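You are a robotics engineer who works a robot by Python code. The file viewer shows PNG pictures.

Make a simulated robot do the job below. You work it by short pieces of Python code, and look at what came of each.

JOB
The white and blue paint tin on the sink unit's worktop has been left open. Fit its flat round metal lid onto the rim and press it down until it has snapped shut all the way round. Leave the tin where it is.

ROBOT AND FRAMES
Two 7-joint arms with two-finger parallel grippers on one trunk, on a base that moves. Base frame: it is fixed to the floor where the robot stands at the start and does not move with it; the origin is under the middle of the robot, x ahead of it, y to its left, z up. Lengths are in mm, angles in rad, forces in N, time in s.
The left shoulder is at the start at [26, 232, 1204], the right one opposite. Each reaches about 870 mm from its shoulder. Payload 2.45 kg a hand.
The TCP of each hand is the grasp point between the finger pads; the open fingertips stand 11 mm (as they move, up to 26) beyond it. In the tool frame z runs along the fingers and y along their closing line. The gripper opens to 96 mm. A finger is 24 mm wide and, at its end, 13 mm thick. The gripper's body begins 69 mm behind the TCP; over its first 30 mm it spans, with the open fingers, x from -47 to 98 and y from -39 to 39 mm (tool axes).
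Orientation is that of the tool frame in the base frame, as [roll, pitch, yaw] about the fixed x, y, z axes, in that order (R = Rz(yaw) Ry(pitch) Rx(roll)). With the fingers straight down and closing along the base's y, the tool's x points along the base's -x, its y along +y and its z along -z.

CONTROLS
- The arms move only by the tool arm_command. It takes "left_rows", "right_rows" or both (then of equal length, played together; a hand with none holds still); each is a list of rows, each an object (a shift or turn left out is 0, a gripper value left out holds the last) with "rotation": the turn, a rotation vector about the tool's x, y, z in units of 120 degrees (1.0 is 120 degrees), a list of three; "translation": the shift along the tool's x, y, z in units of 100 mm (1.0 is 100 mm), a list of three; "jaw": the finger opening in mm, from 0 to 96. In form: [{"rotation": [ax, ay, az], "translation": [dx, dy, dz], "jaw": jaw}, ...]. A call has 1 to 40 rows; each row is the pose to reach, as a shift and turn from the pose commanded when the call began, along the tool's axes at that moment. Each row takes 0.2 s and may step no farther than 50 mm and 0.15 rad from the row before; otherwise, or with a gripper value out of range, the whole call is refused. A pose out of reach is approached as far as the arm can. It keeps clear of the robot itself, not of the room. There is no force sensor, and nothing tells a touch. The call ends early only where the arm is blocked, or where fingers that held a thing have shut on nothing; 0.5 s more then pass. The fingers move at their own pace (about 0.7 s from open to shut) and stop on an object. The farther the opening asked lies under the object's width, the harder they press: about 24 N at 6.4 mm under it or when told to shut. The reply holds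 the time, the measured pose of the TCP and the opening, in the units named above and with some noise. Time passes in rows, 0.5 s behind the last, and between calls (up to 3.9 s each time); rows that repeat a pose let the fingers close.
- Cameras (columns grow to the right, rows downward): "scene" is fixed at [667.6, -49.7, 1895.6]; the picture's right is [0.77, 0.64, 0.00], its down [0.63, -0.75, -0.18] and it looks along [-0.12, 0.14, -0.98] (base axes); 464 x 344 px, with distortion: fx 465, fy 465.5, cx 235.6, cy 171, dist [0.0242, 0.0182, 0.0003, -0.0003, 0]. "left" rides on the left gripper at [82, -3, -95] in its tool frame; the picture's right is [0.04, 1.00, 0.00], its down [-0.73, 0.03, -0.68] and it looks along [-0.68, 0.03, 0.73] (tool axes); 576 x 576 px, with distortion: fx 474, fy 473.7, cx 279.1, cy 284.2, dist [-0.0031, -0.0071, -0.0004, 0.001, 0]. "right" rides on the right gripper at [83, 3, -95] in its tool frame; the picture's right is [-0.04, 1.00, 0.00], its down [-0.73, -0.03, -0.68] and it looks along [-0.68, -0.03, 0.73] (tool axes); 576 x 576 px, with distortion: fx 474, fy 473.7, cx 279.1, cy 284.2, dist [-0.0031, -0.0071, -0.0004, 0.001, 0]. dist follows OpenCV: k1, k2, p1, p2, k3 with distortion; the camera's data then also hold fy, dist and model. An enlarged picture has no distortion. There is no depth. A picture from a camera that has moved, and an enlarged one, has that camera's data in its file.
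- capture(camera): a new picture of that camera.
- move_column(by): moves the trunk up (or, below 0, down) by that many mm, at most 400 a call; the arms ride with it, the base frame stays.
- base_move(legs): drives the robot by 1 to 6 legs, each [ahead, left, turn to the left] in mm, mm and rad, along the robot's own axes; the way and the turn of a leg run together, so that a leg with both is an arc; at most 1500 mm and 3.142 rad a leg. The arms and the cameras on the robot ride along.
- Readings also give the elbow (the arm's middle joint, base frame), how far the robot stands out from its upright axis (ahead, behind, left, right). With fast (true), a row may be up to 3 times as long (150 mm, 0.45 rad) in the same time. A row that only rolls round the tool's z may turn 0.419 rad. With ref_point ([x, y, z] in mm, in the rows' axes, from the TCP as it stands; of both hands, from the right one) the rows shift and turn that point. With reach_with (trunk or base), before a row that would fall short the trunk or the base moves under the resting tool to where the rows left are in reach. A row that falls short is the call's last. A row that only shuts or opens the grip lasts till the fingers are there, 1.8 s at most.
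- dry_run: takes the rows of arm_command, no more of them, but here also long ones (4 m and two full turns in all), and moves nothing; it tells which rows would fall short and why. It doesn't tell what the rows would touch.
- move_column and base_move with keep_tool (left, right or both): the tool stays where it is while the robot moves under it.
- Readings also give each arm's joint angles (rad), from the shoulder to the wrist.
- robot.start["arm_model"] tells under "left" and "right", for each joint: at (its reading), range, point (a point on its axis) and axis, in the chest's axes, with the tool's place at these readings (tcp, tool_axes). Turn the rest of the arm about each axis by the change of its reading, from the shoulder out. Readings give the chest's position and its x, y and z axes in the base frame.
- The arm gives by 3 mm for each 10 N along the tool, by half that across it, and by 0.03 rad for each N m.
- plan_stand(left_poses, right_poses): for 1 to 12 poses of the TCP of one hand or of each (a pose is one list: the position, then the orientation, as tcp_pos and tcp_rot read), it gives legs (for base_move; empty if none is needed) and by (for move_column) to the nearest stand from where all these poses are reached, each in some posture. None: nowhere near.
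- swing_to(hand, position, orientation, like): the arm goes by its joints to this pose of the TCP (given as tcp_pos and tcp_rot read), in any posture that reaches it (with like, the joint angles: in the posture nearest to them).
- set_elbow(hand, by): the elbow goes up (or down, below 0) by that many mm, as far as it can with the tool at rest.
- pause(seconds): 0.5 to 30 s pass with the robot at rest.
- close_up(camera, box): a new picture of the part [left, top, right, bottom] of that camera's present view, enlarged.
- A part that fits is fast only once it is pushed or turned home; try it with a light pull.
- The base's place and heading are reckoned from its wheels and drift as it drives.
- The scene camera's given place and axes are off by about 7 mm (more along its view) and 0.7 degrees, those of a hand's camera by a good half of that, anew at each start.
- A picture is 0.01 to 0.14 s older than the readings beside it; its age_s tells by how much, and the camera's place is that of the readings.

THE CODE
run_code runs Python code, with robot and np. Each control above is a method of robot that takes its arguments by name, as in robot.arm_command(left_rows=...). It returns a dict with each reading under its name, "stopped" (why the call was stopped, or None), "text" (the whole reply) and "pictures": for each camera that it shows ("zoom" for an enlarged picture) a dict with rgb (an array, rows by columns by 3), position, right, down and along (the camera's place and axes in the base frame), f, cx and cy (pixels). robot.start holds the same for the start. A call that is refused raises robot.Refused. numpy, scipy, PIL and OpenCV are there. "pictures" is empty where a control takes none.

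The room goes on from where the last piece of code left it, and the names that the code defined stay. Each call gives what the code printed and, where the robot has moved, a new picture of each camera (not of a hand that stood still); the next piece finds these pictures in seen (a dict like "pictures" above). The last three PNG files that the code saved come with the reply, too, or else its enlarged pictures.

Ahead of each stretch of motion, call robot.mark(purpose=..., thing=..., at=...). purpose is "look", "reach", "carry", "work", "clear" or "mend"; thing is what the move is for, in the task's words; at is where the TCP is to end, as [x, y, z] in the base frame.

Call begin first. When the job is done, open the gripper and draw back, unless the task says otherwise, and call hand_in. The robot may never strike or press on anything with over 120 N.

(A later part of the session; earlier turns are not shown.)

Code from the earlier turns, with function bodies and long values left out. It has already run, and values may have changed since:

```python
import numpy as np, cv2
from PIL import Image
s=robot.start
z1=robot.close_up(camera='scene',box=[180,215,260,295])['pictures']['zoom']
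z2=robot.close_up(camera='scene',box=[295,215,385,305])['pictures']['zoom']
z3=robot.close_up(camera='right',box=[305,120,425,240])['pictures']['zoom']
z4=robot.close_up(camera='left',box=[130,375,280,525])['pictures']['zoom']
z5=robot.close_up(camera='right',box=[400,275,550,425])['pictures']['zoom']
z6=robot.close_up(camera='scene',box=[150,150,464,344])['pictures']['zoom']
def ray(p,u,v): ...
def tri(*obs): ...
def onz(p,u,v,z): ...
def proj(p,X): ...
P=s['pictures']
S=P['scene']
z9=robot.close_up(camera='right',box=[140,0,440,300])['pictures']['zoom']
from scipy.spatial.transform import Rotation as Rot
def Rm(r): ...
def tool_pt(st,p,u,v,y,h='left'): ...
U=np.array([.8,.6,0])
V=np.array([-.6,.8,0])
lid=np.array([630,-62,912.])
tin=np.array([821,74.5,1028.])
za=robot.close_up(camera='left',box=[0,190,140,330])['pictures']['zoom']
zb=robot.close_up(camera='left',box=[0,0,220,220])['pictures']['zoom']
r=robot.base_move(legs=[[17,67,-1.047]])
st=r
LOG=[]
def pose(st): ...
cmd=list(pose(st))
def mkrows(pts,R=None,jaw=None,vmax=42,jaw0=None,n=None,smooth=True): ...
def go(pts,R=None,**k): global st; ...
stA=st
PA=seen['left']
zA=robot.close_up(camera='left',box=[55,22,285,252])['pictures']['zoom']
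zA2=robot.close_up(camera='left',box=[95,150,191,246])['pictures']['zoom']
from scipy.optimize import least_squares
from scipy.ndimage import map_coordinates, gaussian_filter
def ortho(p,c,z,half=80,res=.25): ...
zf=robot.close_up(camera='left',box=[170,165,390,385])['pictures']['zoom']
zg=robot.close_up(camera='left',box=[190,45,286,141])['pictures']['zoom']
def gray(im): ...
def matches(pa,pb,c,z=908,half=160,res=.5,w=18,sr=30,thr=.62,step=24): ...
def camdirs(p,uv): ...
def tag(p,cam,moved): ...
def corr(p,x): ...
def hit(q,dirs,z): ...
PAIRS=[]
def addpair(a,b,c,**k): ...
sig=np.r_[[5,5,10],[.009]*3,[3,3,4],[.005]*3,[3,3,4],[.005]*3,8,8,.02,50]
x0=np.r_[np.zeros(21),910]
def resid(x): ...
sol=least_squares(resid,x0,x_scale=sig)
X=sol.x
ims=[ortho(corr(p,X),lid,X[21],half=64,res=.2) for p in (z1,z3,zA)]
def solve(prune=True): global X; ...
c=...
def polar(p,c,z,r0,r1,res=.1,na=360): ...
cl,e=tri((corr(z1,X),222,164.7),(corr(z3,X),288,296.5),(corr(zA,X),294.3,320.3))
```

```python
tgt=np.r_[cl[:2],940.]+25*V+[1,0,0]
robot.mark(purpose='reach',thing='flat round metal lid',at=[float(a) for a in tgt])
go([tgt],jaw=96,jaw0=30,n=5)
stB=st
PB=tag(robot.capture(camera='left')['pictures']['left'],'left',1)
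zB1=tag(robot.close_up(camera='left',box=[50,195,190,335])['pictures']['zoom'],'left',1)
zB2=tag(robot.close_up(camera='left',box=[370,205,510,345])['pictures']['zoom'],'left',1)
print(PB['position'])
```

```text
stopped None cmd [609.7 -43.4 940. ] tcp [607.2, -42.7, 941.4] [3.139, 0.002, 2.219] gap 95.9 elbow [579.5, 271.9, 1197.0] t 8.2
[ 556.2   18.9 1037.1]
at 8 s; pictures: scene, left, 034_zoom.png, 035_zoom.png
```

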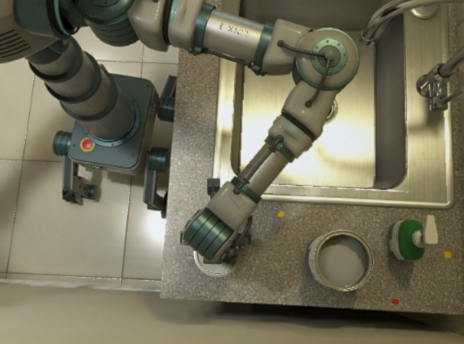

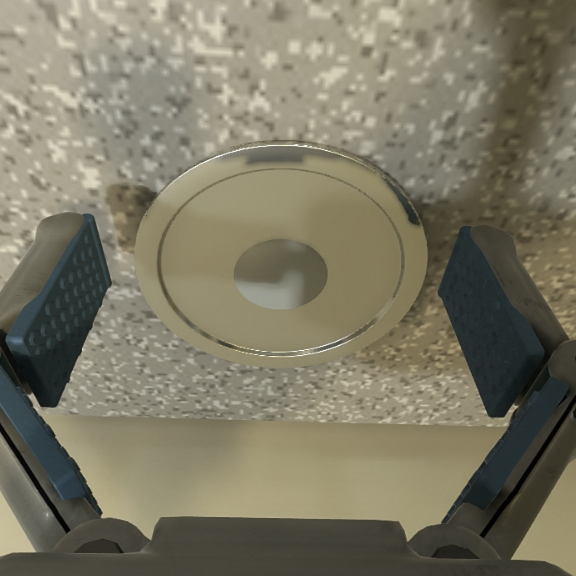

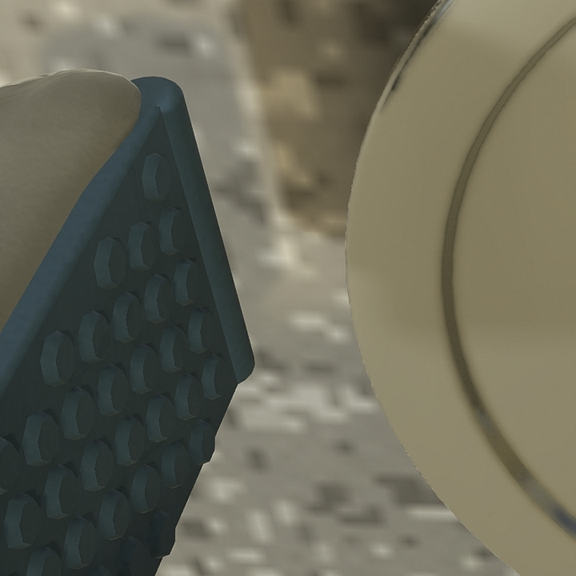

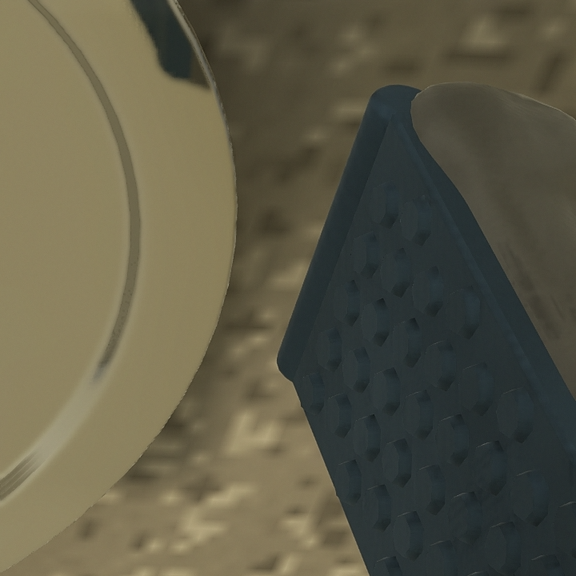

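```python
zB=tag(robot.close_up(camera='left',box=[120,95,440,415])['pictures']['zoom'],'left',1)
zB3=tag(robot.close_up(camera='left',box=[235,105,331,201])['pictures']['zoom'],'left',1)
addpair(PA,PB,lid,z=915,half=120);addpair(z1,PB,lid,z=913,half=120,sr=40);addpair(z9,PB,lid,z=915,half=120)
solve()
cl,e=tri((corr(z1,X),222,164.7),(corr(z3,X),288,296.5),(corr(zA,X),294.3,320.3),(corr(PB,X),280.7,277));print('\n',cl,e)
Image.fromarray(np.vstack([polar(corr(p,X),cl,cl[2]+1.3,36,54,.06,1000) for p in (z1,zA,zB)])).save('o.png')
Image.fromarray(zB3['rgb']).save('zB3.png');Image.fromarray(zB['rgb']).save('zB.png')
```

```text
49 49 76 [ -5.1506  -6.8457   9.8054  -0.0007   0.007    0.0018   1.8996   2.0287  -0.9706   0.0016   0.0044  -0.0071  -0.9687  -1.3407  -1.5868   0.0048
   0.0086  -0.0052  -2.556   -3.577   -0.002  913.4032]
[3.0786 3.6094 2.6076 0.0036 0.0029 0.0019 2.0465 2.0746 2.5896 0.0017 0.0021 0.0019 2.0308 2.0995 2.5798 0.0005 0.0015 0.0014 1.8971 2.0712 0.0008
 2.4319]
71 [0.35 0.07] 147 [0.29 0.09] 105 [0.16 0.11] 87 [0.18 0.14] 253 [0.12 0.16] 178 [0.07 0.21] 91 [0.09 0.13] 39 [0.12 0.29] 46 [0.18 0.09] 49 [0.37 0.38] 49 [0.15 0.31] 76 [0.22 0.28] 
 [624.7175 -62.2073 915.5906] [0.5, 0.4, 0.5, 0.4]
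at 8 s; pictures: o.png, zB3.png, zB.png
```

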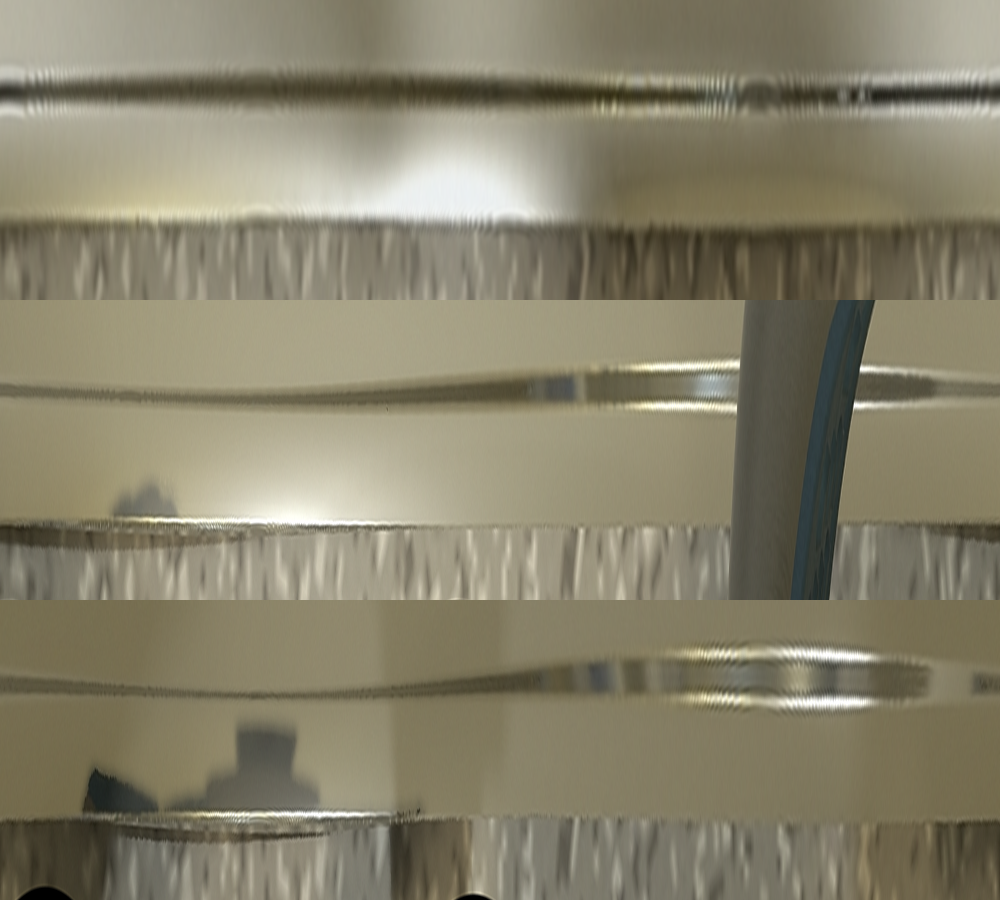

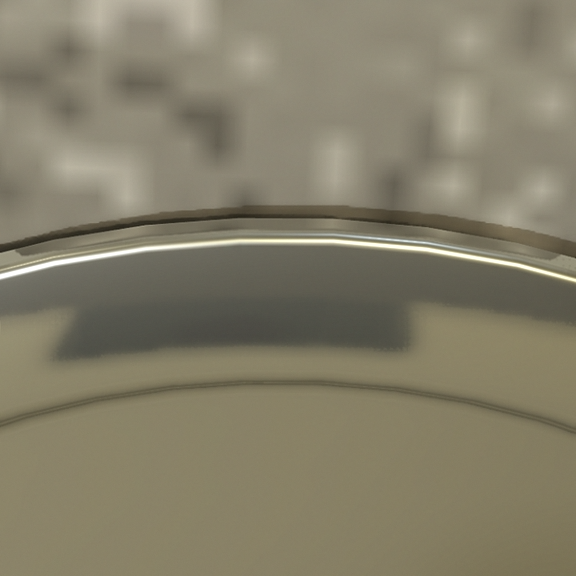

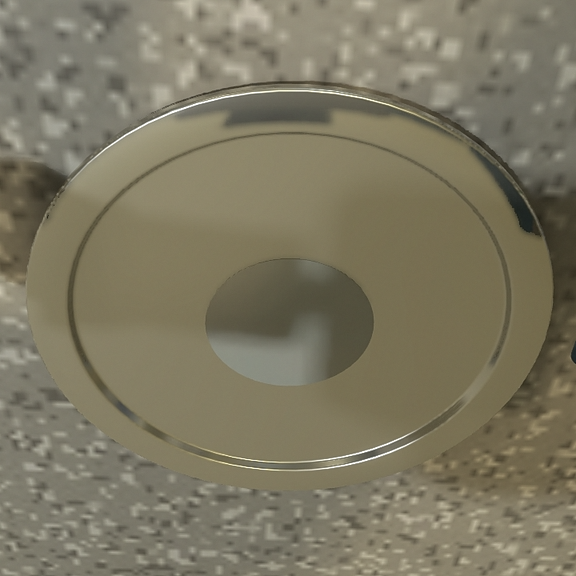

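```python
STN={}
def stn(p):
    if p['cam']=='scene':return None
    k=tuple(np.round(p['position'],1))
    if k not in STN: STN[k]=len(STN)
    return STN[k]
def corr(p,x):
    i={'scene':0,'right':6,'left':12}[p['cam']];d=x[i:i+6].copy();k=stn(p)
    if k is not None and 22+6*k<len(x): d+=x[22+6*k:28+6*k]
    R=np.stack([p['right'],p['down'],p['along']],1);u_,_,v_=np.linalg.svd(R);R=u_@v_
    o=np.array(p['position'])+R@d[:3];R=R@Rot.from_rotvec(d[3:]).as_matrix()
    if not p['moved']:
        Q=Rot.from_rotvec([0,0,x[20]]).as_matrix();o=Q@o+[x[18],x[19],0];R=Q@R
    q=dict(p);q.update(position=o,right=R[:,0],down=R[:,1],along=R[:,2],R=R);return q
def setup():
    global sig,x0
    for a,b,_,_ in PAIRS: stn(a);stn(b)
    sig=np.r_[sig[:22],np.tile([.7]*3+[.002]*3,len(STN))];x0=np.r_[x0[:22],np.zeros(6*len(STN))]
setup();solve()
cl,e=tri((corr(z1,X),222,164.7),(corr(z3,X),288,296.5),(corr(zA,X),294.3,320.3),(corr(PB,X),280.7,277));print('\n',cl,e)
Image.fromarray(np.vstack([polar(corr(p,X),cl,cl[2]+1.3,36,54,.06,1000) for p in (z1,z3,zA,zB)])).save('o.png')
# pad tip corners: equal height, one gap apart
def pair(pl,uvl,pr,uvr,gap):
    o,dl=ray(pl,*uvl);_,dr=ray(pr,*uvr);dl=dl/-dl[2];dr=dr/-dr[2];h=gap/np.linalg.norm(dl-dr);return o+h*dl,o+h*dr
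uvz=lambda a:np.array([a@U,a@V,a[2]]).round(2)
for l_,r_ in (((181,88),(372,95)),((254,365),(277,363))):
    a,b=pair(corr(zB1,X),l_,corr(zB2,X),r_,96);print(uvz(a-cl),uvz(b-cl))
```

```text
[  0.5959  -2.0959  10.6294   0.0011  -0.0003   0.0093  -0.3857   1.5196  -0.7613   0.0029   0.0004  -0.0023  -0.1043  -0.8187  -0.0374   0.0064
   0.0005  -0.0013  -1.9426  -0.6708  -0.003  912.0822   0.1614  -0.0046   1.058   -0.0002   0.0005   0.0002  -0.021    0.0827  -0.0233   0.0005
   0.0001  -0.0004  -0.027    0.158   -0.2258   0.0004  -0.       0.0001  -0.1401  -0.1979  -0.8334   0.0008  -0.0004  -0.0005]
[3.3693 3.7297 3.9337 0.0039 0.0032 0.0034 2.2149 2.1659 2.6581 0.0024 0.0031 0.003  2.1638 2.2365 2.6691 0.0015 0.0026 0.0026 2.2581 2.6441 0.0025
 2.9459 0.5396 0.5225 0.493  0.0015 0.0015 0.0014 0.6913 0.6908 0.694  0.0019 0.0019 0.0019 0.6896 0.6588 0.6671 0.0015 0.0017 0.0017 0.539  0.5661
 0.5562 0.0015 0.0015 0.0014]
71 [0.17 0.06] 147 [0.38 0.05] 105 [0.15 0.09] 87 [0.07 0.07] 253 [0.12 0.14] 178 [0.06 0.11] 91 [0.07 0.06] 39 [0.07 0.11] 46 [0.12 0.05] 49 [0.1  0.05] 49 [0.13 0.06] 76 [0.08 0.07] 
 [625.0703 -63.5171 914.1486] [0.4, 0.4, 0.3, 0.3]
[-50.29  36.71  20.54] [45.71 37.1  20.54]
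[-50.11  13.32  20.86] [45.89 13.57 20.86]
at 8 s; pictures: o.png
```

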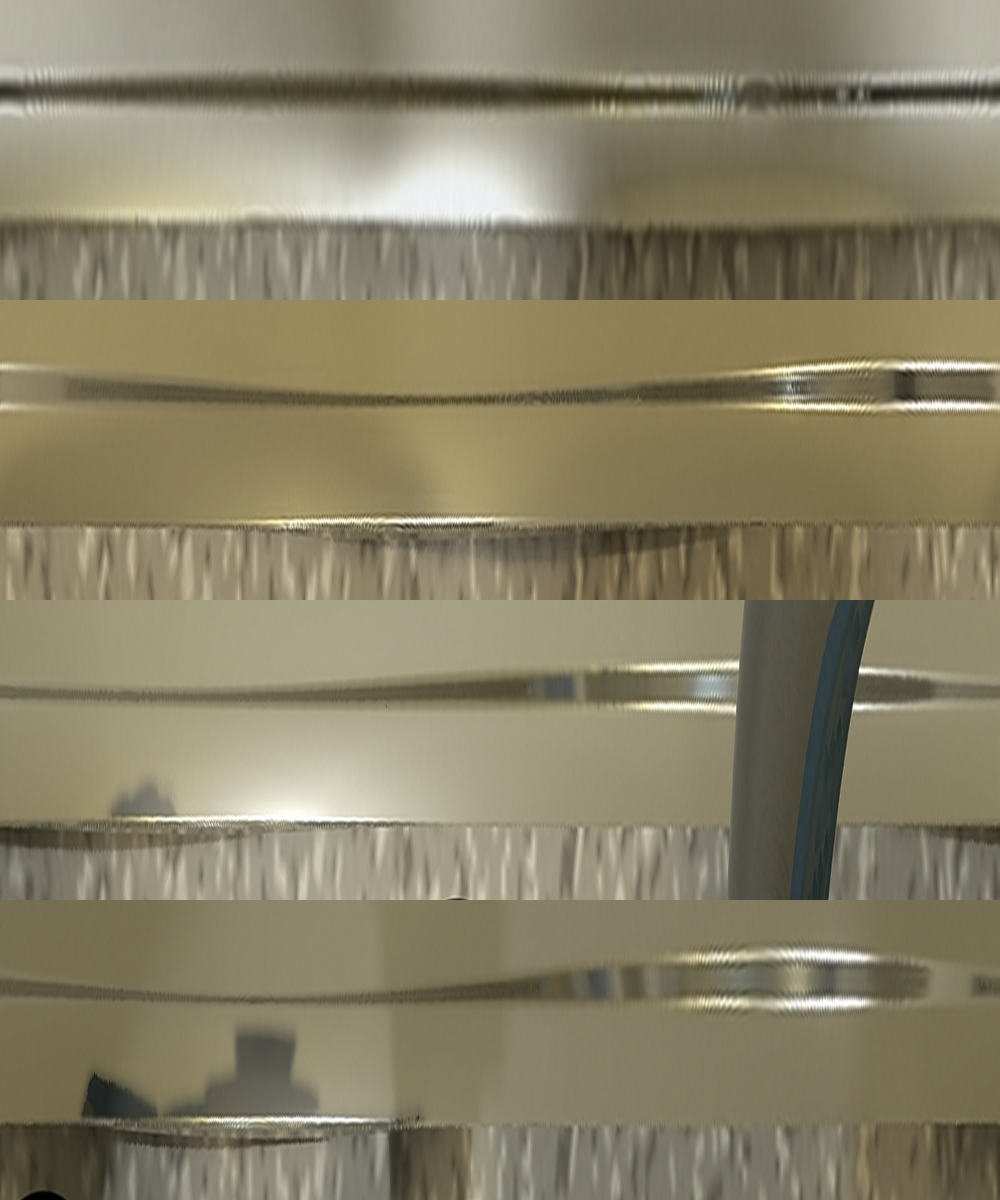

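```python
p0=cmd[0].copy()
tgt=p0+2.2*U+1.0*V+[0,0,-20.5]
robot.mark(purpose='reach',thing='flat round metal lid',at=[float(a) for a in tgt])
go([p0+2.2*U+1.5*V+[0,0,-10],tgt],n=4)
def snap():
    return (tag(robot.capture(camera='left')['pictures']['left'],'left',1),
     tag(robot.close_up(camera='left',box=[60,225,156,321])['pictures']['zoom'],'left',1),
     tag(robot.close_up(camera='left',box=[395,235,491,331])['pictures']['zoom'],'left',1))
PC,zC1,zC2=snap();print(PC['position'])
addpair(PB,PC,lid,z=912,half=120);addpair(z9,PC,lid,z=912,half=120);setup();solve()
cl,e=tri((corr(z1,X),222,164.7),(corr(z3,X),288,296.5),(corr(zA,X),294.3,320.3),(corr(PB,X),280.7,277));print('\n',cl,e,X[21])
def at(z,p): q=dict(z);q.update({k:p[k] for k in('position','right','down','along')});return q
for l_,r_ in (((181,88),(372,95)),((254,365),(277,363))):
    a,b=pair(corr(at(zB1,PC),X),l_,corr(at(zB2,PC),X),r_,96);print(uvz(a-cl),uvz(b-cl))
```

```text
stopped None cmd [610.9 -41.2 919.5] tcp [608.6, -42.0, 924.5] [3.139, 0.006, 2.216] gap 95.9 elbow [578.2, 273.9, 1196.3] t 9.3
[ 556.3   22.8 1019. ]
74 71 [  0.9339  -2.0055   9.8065   0.001   -0.0004   0.0093  -0.5597   1.5911  -0.7524   0.003    0.0004  -0.0023   0.0931  -0.9684  -0.0137   0.0067
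   0.0003  -0.0015  -2.2824  -0.0851  -0.0036 911.4975   0.1373  -0.0981   1.13    -0.0002   0.0003   0.0008  -0.0305   0.0866  -0.023    0.0005
   0.0001  -0.0004  -0.0148   0.1679  -0.2534   0.0001   0.0001   0.0003  -0.2461  -0.4456  -0.7131   0.0007  -0.0005   0.0001   0.1287   0.323
  -0.164    0.0004   0.0002  -0.0014]
[3.3464 3.7212 3.6905 0.0039 0.0032 0.0034 2.1964 2.1604 2.656  0.0024 0.003  0.003  2.1462 2.2234 2.6679 0.0014 0.0025 0.0026 2.1942 2.5755 0.0024
 2.8199 0.4804 0.4818 0.4437 0.0015 0.0014 0.0012 0.6911 0.6908 0.694  0.0019 0.0019 0.0019 0.6894 0.6584 0.6658 0.0014 0.0016 0.0017 0.4497 0.4607
 0.4465 0.0014 0.0014 0.0012 0.4557 0.4801 0.4734 0.0016 0.0015 0.0013]
71 [0.17 0.06] 147 [0.38 0.05] 105 [0.15 0.09] 87 [0.07 0.07] 253 [0.12 0.14] 178 [0.06 0.11] 91 [0.07 0.06] 39 [0.07 0.11] 46 [0.12 0.06] 49 [0.1  0.05] 49 [0.13 0.06] 76 [0.08 0.07] 74 [0.07 0.05] 71 [0.06 0.06] 
 [625.0736 -63.4573 913.5723] [0.4, 0.4, 0.3, 0.3] 911.4975302700593
[-47.91  38.62   2.98] [48.09 39.05  2.98]
[-47.77  15.2    3.39] [48.22 15.56  3.39]
at 9 s; pictures: scene, left, 041_zoom.png, 042_zoom.png
```

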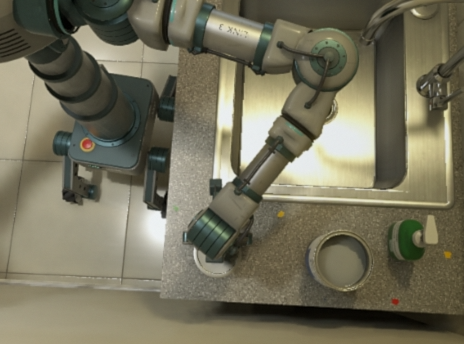

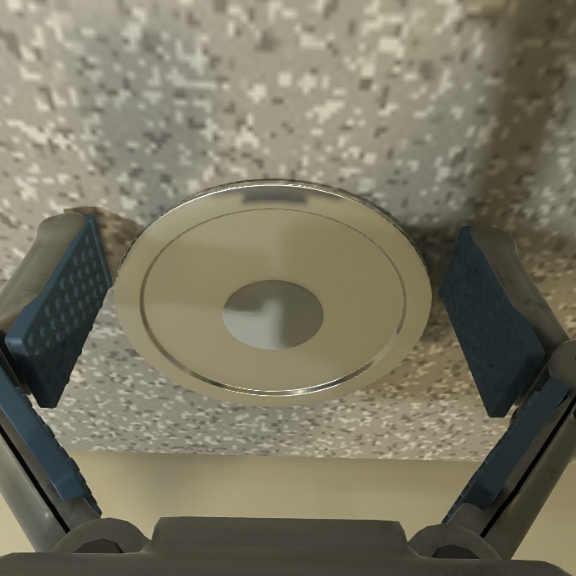

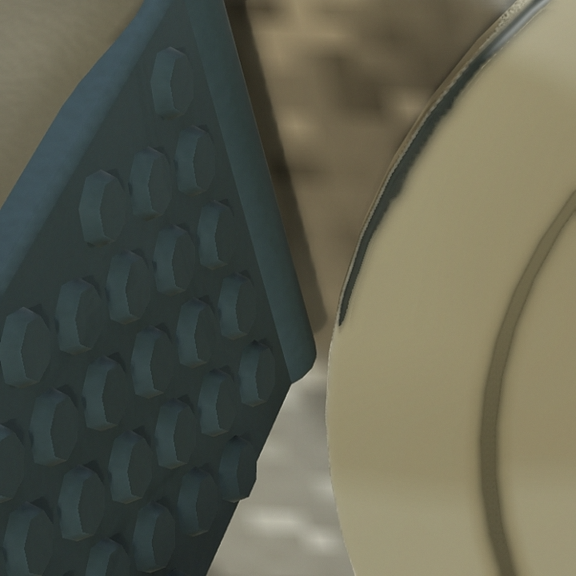

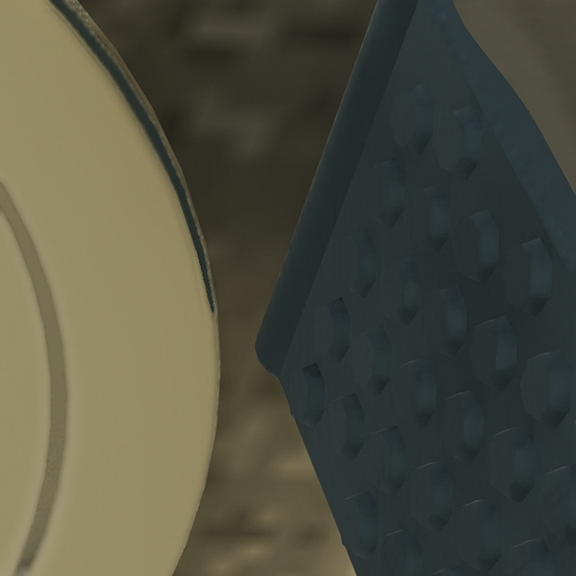

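```python
zC3=tag(robot.close_up(camera='left',box=[35,185,155,305])['pictures']['zoom'],'left',1)
cc=cl-45*U+30*V
Image.fromarray(np.hstack([ortho(corr(p,X),cc,X[21],half=30,res=.1) for p in (PB,zB1,zC3)])).save('o.png')
for p in (PA,PB,PC): print(uvz(corr(p,X)['position']-np.r_[cc[:2],X[21]]))
```

```text
[ 92.15  78.54 214.36]
[ 39.1   78.73 125.17]
[ 41.93  80.87 107.19]
at 9 s; pictures: o.png
```

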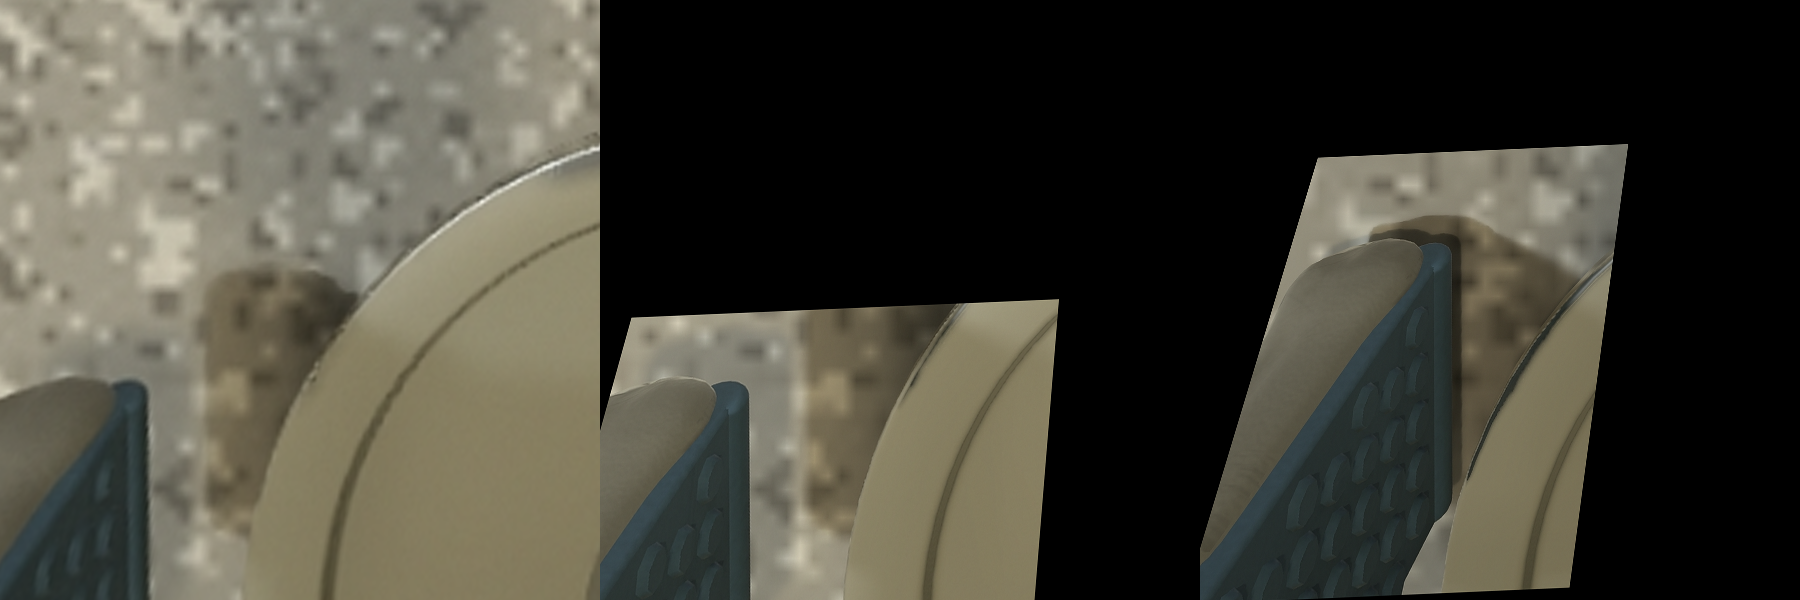

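```python
p0=cmd[0].copy()
tgt=p0-0.5*U-9*V+[0,0,2.0]
robot.mark(purpose='reach',thing='flat round metal lid',at=[float(a) for a in tgt])
go([p0-0.5*U-2*V+[0,0,2.0],tgt],n=4)
PD,zD1,zD2=snap();print(PD['position'])
addpair(PC,PD,lid,z=912,half=120);addpair(z9,PD,lid,z=912,half=120);setup();solve()
print()
for p in (PA,PB,PC,PD): print(uvz(corr(p,X)['position']-np.r_[cc[:2],X[21]]))
```

```text
stopped None cmd [615.9 -48.7 921.5] tcp [615.1, -48.8, 924.6] [-3.141, 0.003, 2.215] gap 95.9 elbow [582.2, 265.7, 1196.4] t 10.5
[ 562.3   16.3 1020.2]
58 62 [  0.9074  -2.0128  10.0923   0.001   -0.0004   0.0092  -0.5275   1.595   -0.6846   0.003    0.0005  -0.0023   0.067   -0.9186  -0.0028   0.0068
   0.0003  -0.0017  -2.1076   0.2283  -0.0041 911.5937   0.25    -0.0921   1.1311  -0.0002   0.0002   0.0012  -0.0287   0.0868  -0.021    0.0005
   0.0001  -0.0004  -0.0141   0.1549  -0.2388   0.0001   0.0002   0.0004  -0.1061  -0.4404  -0.7475   0.0007  -0.0006   0.0005   0.2937   0.3454
  -0.21     0.0004   0.      -0.001   -0.4198  -0.0177   0.0651   0.0002   0.0003  -0.0013]
[3.3355 3.7165 3.5871 0.0039 0.0032 0.0034 2.1873 2.1576 2.6544 0.0023 0.003  0.003  2.1395 2.2164 2.6674 0.0014 0.0025 0.0026 2.1693 2.5424 0.0023
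 2.7693 0.4482 0.4611 0.4201 0.0015 0.0014 0.0011 0.691  0.6907 0.694  0.0019 0.0019 0.0019 0.6894 0.6581 0.6653 0.0014 0.0016 0.0016 0.4067 0.4142
 0.3941 0.0014 0.0013 0.0011 0.4011 0.422  0.4086 0.0014 0.0013 0.0011 0.4164 0.4277 0.4278 0.0016 0.0015 0.0012]
71 [0.17 0.05] 147 [0.38 0.05] 105 [0.15 0.09] 87 [0.07 0.07] 253 [0.13 0.14] 178 [0.06 0.11] 91 [0.07 0.06] 39 [0.07 0.11] 46 [0.12 0.06] 49 [0.1  0.05] 49 [0.13 0.05] 76 [0.07 0.06] 74 [0.07 0.05] 71 [0.05 0.06] 58 [0.04 0.04] 62 [0.07 0.06] 
[ 92.24  78.49 214.29]
[ 39.21  78.71 125.13]
[ 42.07  80.85 107.17]
[ 42.26  72.1  107.92]
at 11 s; pictures: scene, left, 047_zoom.png, 048_zoom.png
```

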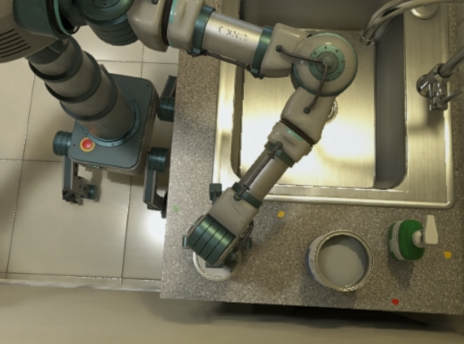

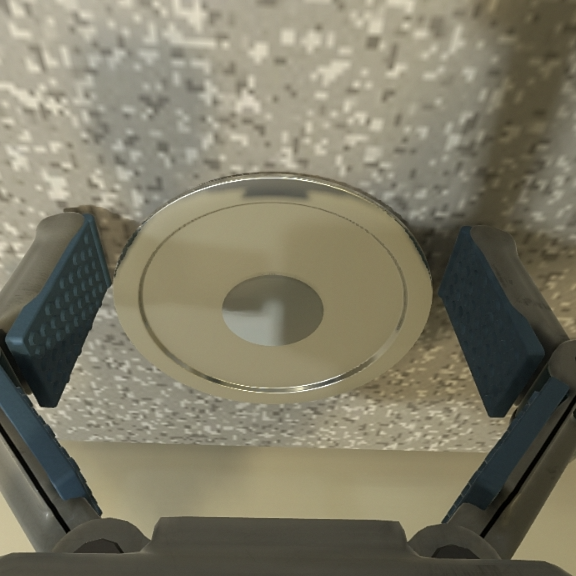

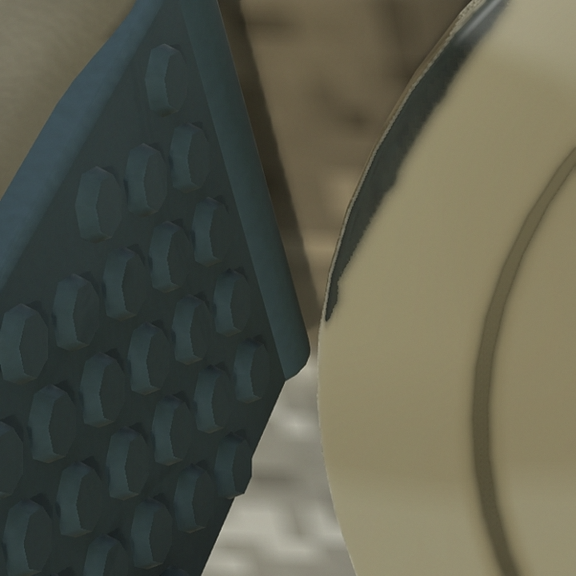

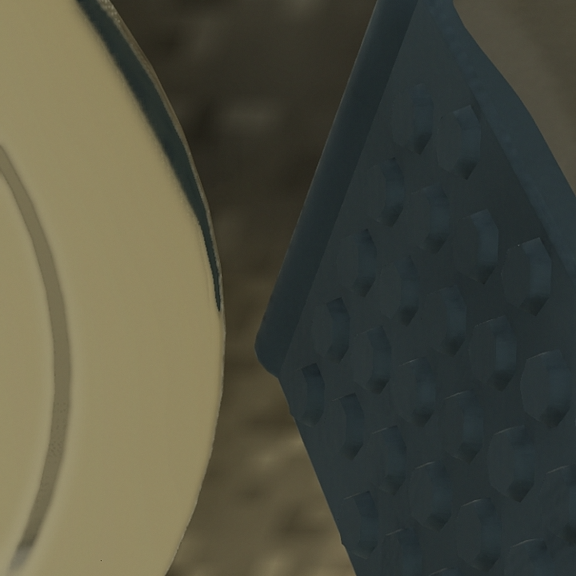

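```python
robot.mark(purpose='reach',thing='flat round metal lid',at=[float(a) for a in cmd[0]])
st=robot.arm_command(left_rows=[dict(jaw=89)])
print(st['stopped'],st['left_finger_gap'],st['left_tcp_pos'])
PE,zE1,zE2=snap()
```

```text
None 88.3 [615.3, -48.0, 928.0]
at 11 s; pictures: scene, left, 052_zoom.png, 053_zoom.png
```

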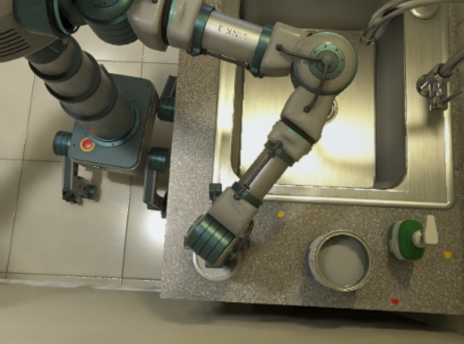

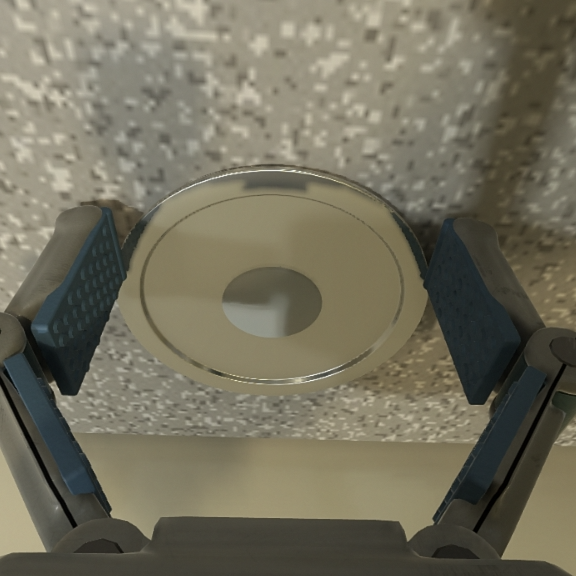

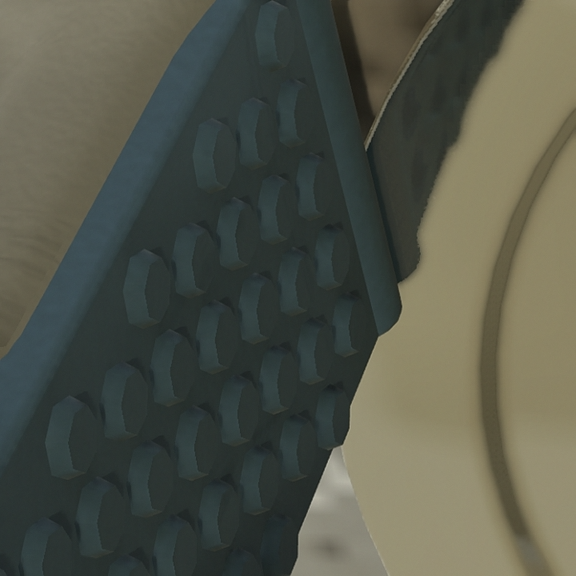

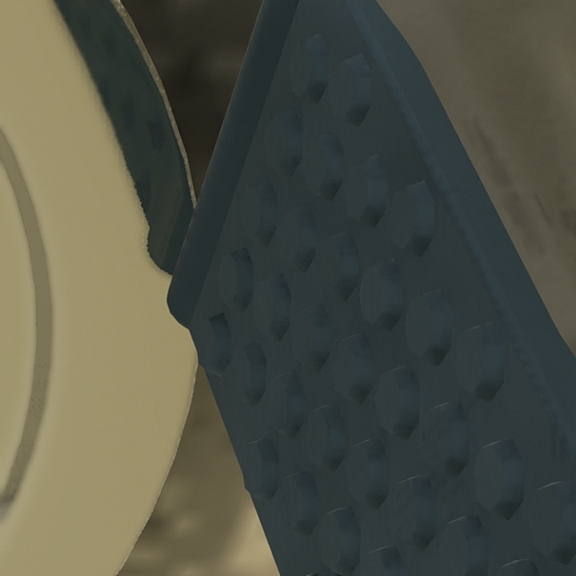

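```python
import io,contextlib
def qsolve():
    setup()
    with contextlib.redirect_stdout(io.StringIO()): solve()
addpair(PD,PE,lid,z=912,half=120);addpair(z9,PE,lid,z=912,half=120);qsolve()
print(X[21])
for p in (PA,PB,PC,PD,PE): print(uvz(corr(p,X)['position']-np.r_[cc[:2],X[21]]),p['position'])
for (pl,pr,l_,r_,g) in ((zC1,zC2,(315,357),(256,346),96),(zD1,zD2,(309,354),(256,346),96),(zE1,zE2,(401,313),(168,302),88.3)):
  for e in (0,1,2):
    a,b=pair(corr(pl,X),l_,corr(pr,X),r_,g+2*e);print(g,e,uvz(a-np.r_[cl[:2],X[21]]),uvz(b-np.r_[cl[:2],X[21]]))
Image.fromarray(np.hstack([ortho(corr(p,X),cl,X[21]+3.4,half=64,res=.2) for p in (PC,PD,PE)])).save('o.png')
```

```text
83 59 911.9316037414688
[ 92.16  78.57 214.1 ] [ 597.5   51.5 1127.4]
[ 39.18  78.81 125.  ] [ 556.2   18.9 1037.1]
[ 42.03  80.94 107.05] [ 556.3   22.8 1019. ]
[ 42.2   72.2  107.83] [ 562.3   16.3 1020.2]
[ 41.9  72.2 111. ] [ 561.4   16.6 1023.9]
96 0 [-47.59  14.86   5.15] [48.4  15.74  5.15]
96 1 [-48.52  12.85   3.03] [49.47 13.76  3.03]
96 2 [-49.45  10.85   0.91] [50.54 11.77  0.91]
96 0 [-47.96   6.87   5.85] [48.04  7.62  5.85]
96 1 [-48.9    4.89   3.73] [49.1   5.65  3.73]
96 2 [-49.84   2.9    1.6 ] [50.16  3.68  1.6 ]
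88.3 0 [-44.05   6.87   6.63] [44.25  7.49  6.63]
88.3 1 [-44.98   4.71   4.27] [45.32  5.34  4.27]
88.3 2 [-45.9    2.55   1.9 ] [46.4  3.2  1.9]
at 11 s; pictures: o.png
```

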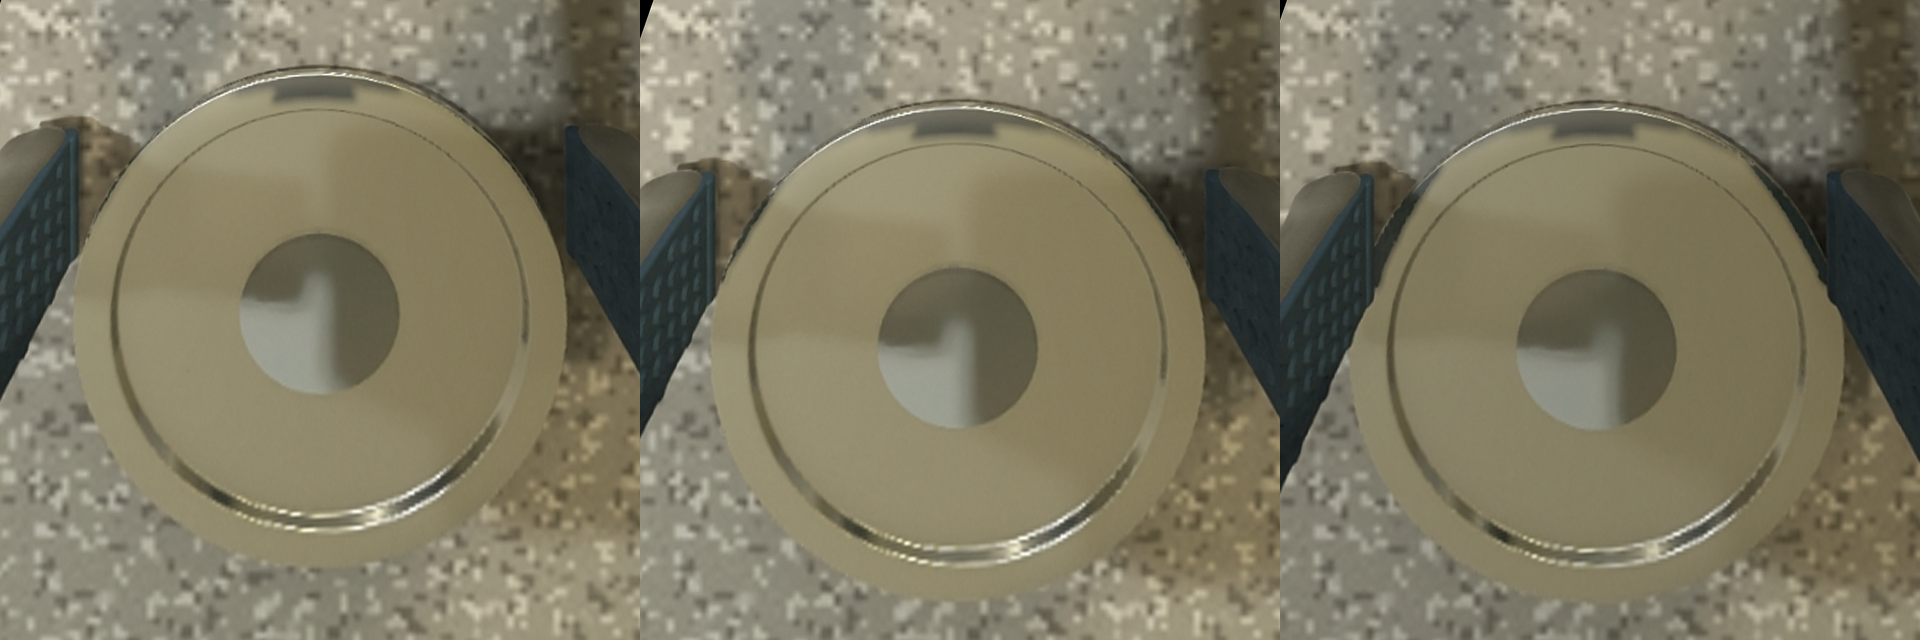

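```python
zE3=tag(robot.close_up(camera='left',box=[55,180,151,276])['pictures']['zoom'],'left',1)
zE4=tag(robot.close_up(camera='left',box=[400,190,496,286])['pictures']['zoom'],'left',1)
c2=cl-47*U+22*V;c3=cl+47*U+22*V
gam=lambda a:(255*(a/255.)**.6).astype(np.uint8)
Image.fromarray(gam(np.vstack([np.hstack([ortho(corr(p,X),c2,X[21],half=18,res=.08) for p in (zC3,zD1,zE1,zE3)]),np.hstack([ortho(corr(p,X),c3,X[21],half=18,res=.08) for p in (zC2,zD2,zE2,zE4)])]))).save('o.png')
Image.fromarray(gam(zE3['rgb'])).save('o2.png')
```

```text
at 11 s; pictures: o.png, o2.png
```

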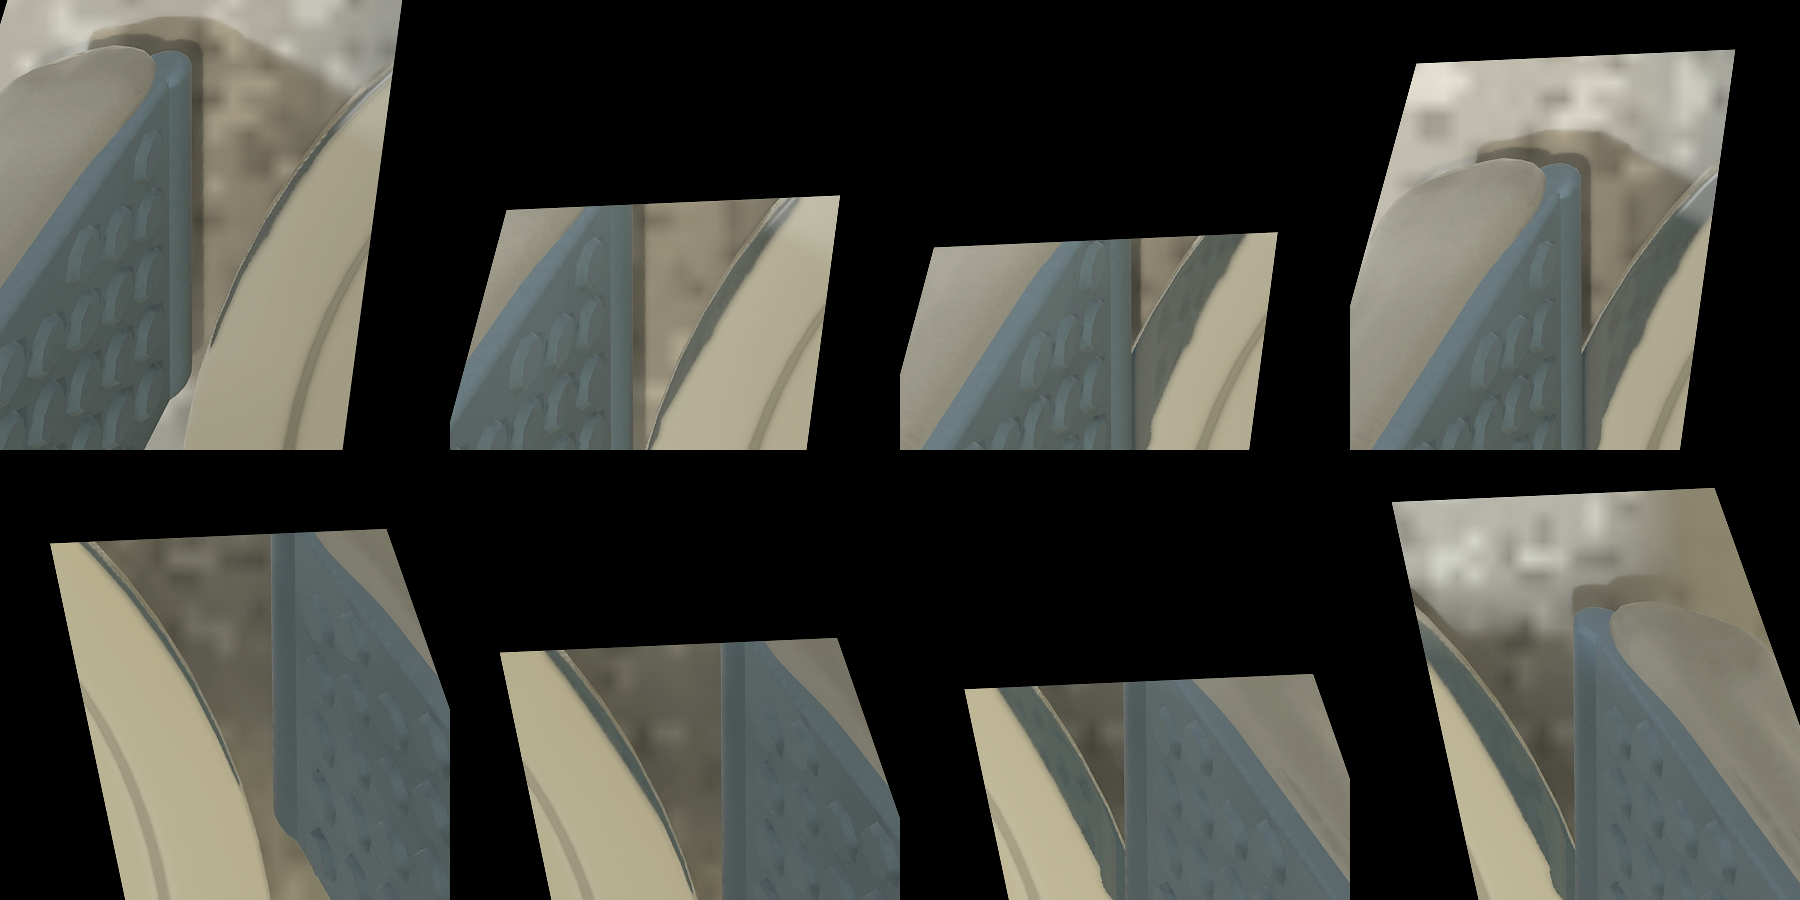

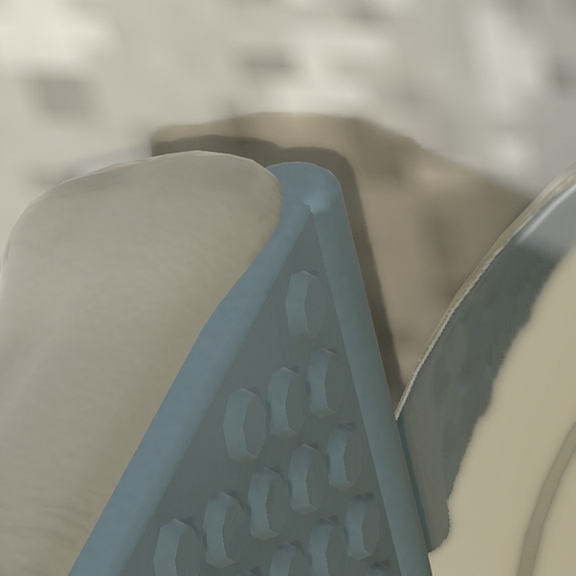

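```python
p0=cmd[0].copy()
tgt=p0-0.6*U+5*V+[0,0,-3.7]
robot.mark(purpose='mend',thing='flat round metal lid',at=[float(a) for a in tgt])
def rows_abs(lst):
    global st
    p0,R0=cmd;rows=[]
    for p,j in lst:
        r_=dict(translation=[float(x) for x in R0.T@(np.array(p)-p0)/100])
        if j is not None:r_['jaw']=float(j)
        rows.append(r_)
    st=robot.arm_command(left_rows=rows);cmd[0]=np.array(lst[-1][0],float);LOG.append(st)
    print('stopped',st['stopped'],'cmd',cmd[0].round(1),'tcp',st['left_tcp_pos'],st['left_tcp_rot'],'gap',st['left_finger_gap'],'t',st['time'])
rows_abs([(p0+[0,0,6],96),(p0+[0,0,7]+1*V,96),(p0-0.6*U+4.5*V+[0,0,5],96),(tgt+[0,0,4],96),(tgt,96)])
PF,zF1,zF2=snap()
addpair(PD,PF,lid,z=912,half=120);addpair(z9,PF,lid,z=912,half=120);qsolve()
print(X[21])
for p in (PB,PC,PD,PE,PF): print(uvz(corr(p,X)['position']-np.r_[cc[:2],X[21]]),p['position'])
```

```text
stopped None cmd [612.4 -45.1 917.8] tcp [610.1, -45.2, 923.8] [3.14, -0.003, 2.218] gap 96.1 t 12.4
73 68 911.6804759447375
[ 39.23  78.96 125.13] [ 556.2   18.9 1037.1]
[ 42.08  81.09 107.17] [ 556.3   22.8 1019. ]
[ 42.22  72.35 107.93] [ 562.3   16.3 1020.2]
[ 41.94  72.34 111.12] [ 561.4   16.6 1023.9]
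[ 40.73  77.14 107.47] [ 557.3   19.2 1019.2]
at 12 s; pictures: scene, left, 059_zoom.png, 060_zoom.png
```

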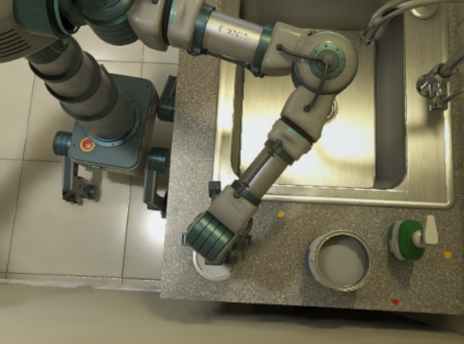

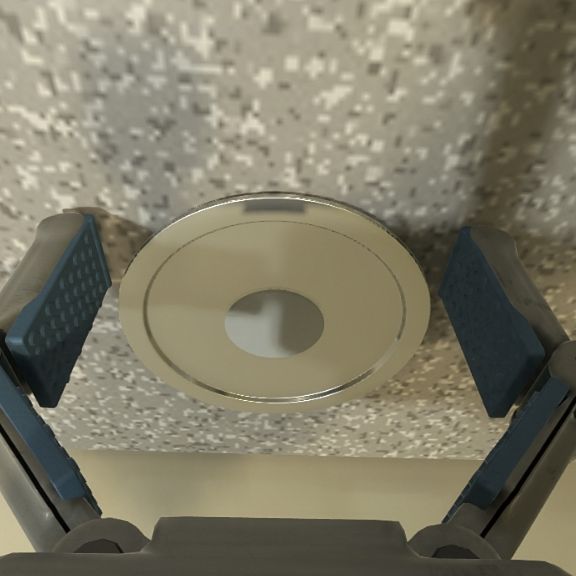

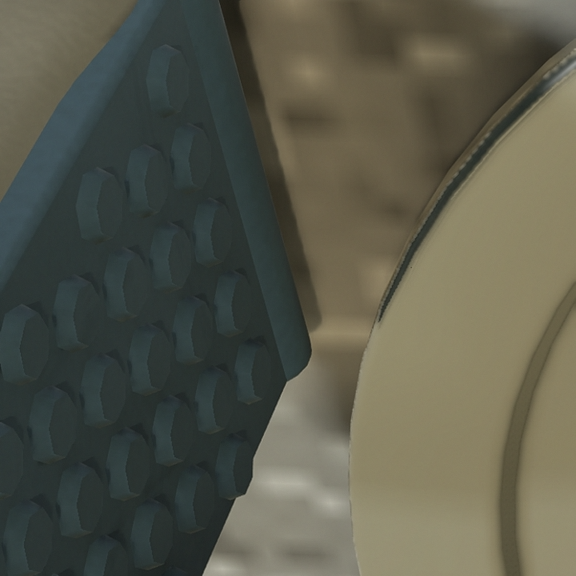

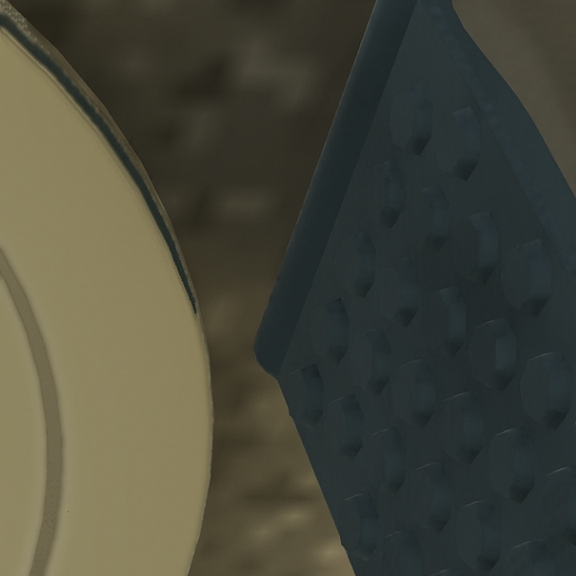

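```python
p0=cmd[0].copy()
tgt=p0-4.5*V+[0,0,3.0]
robot.mark(purpose='mend',thing='flat round metal lid',at=[float(a) for a in tgt])
rows_abs([(p0-1.5*V+[0,0,3],96),(tgt,96),(tgt,92.7)])
PG,zG1,zG2=snap()
addpair(PD,PG,lid,z=912,half=120);addpair(z9,PG,lid,z=912,half=120);qsolve()
for p in (PD,PE,PF,PG): print(uvz(corr(p,X)['position']-np.r_[cc[:2],X[21]]),p['position'])
```

```text
stopped None cmd [615.1 -48.7 920.8] tcp [612.4, -49.3, 926.3] [3.138, 0.002, 2.218] gap 91.2 t 14.6
64 57 [ 42.21  72.23 107.88] [ 562.3   16.3 1020.2]
[ 41.94  72.23 111.1 ] [ 561.4   16.6 1023.9]
[ 40.73  77.02 107.45] [ 557.3   19.2 1019.2]
[ 39.62  72.7  109.69] [ 560.2   14.3 1022.1]
at 15 s; pictures: scene, left, 064_zoom.png, 065_zoom.png
```

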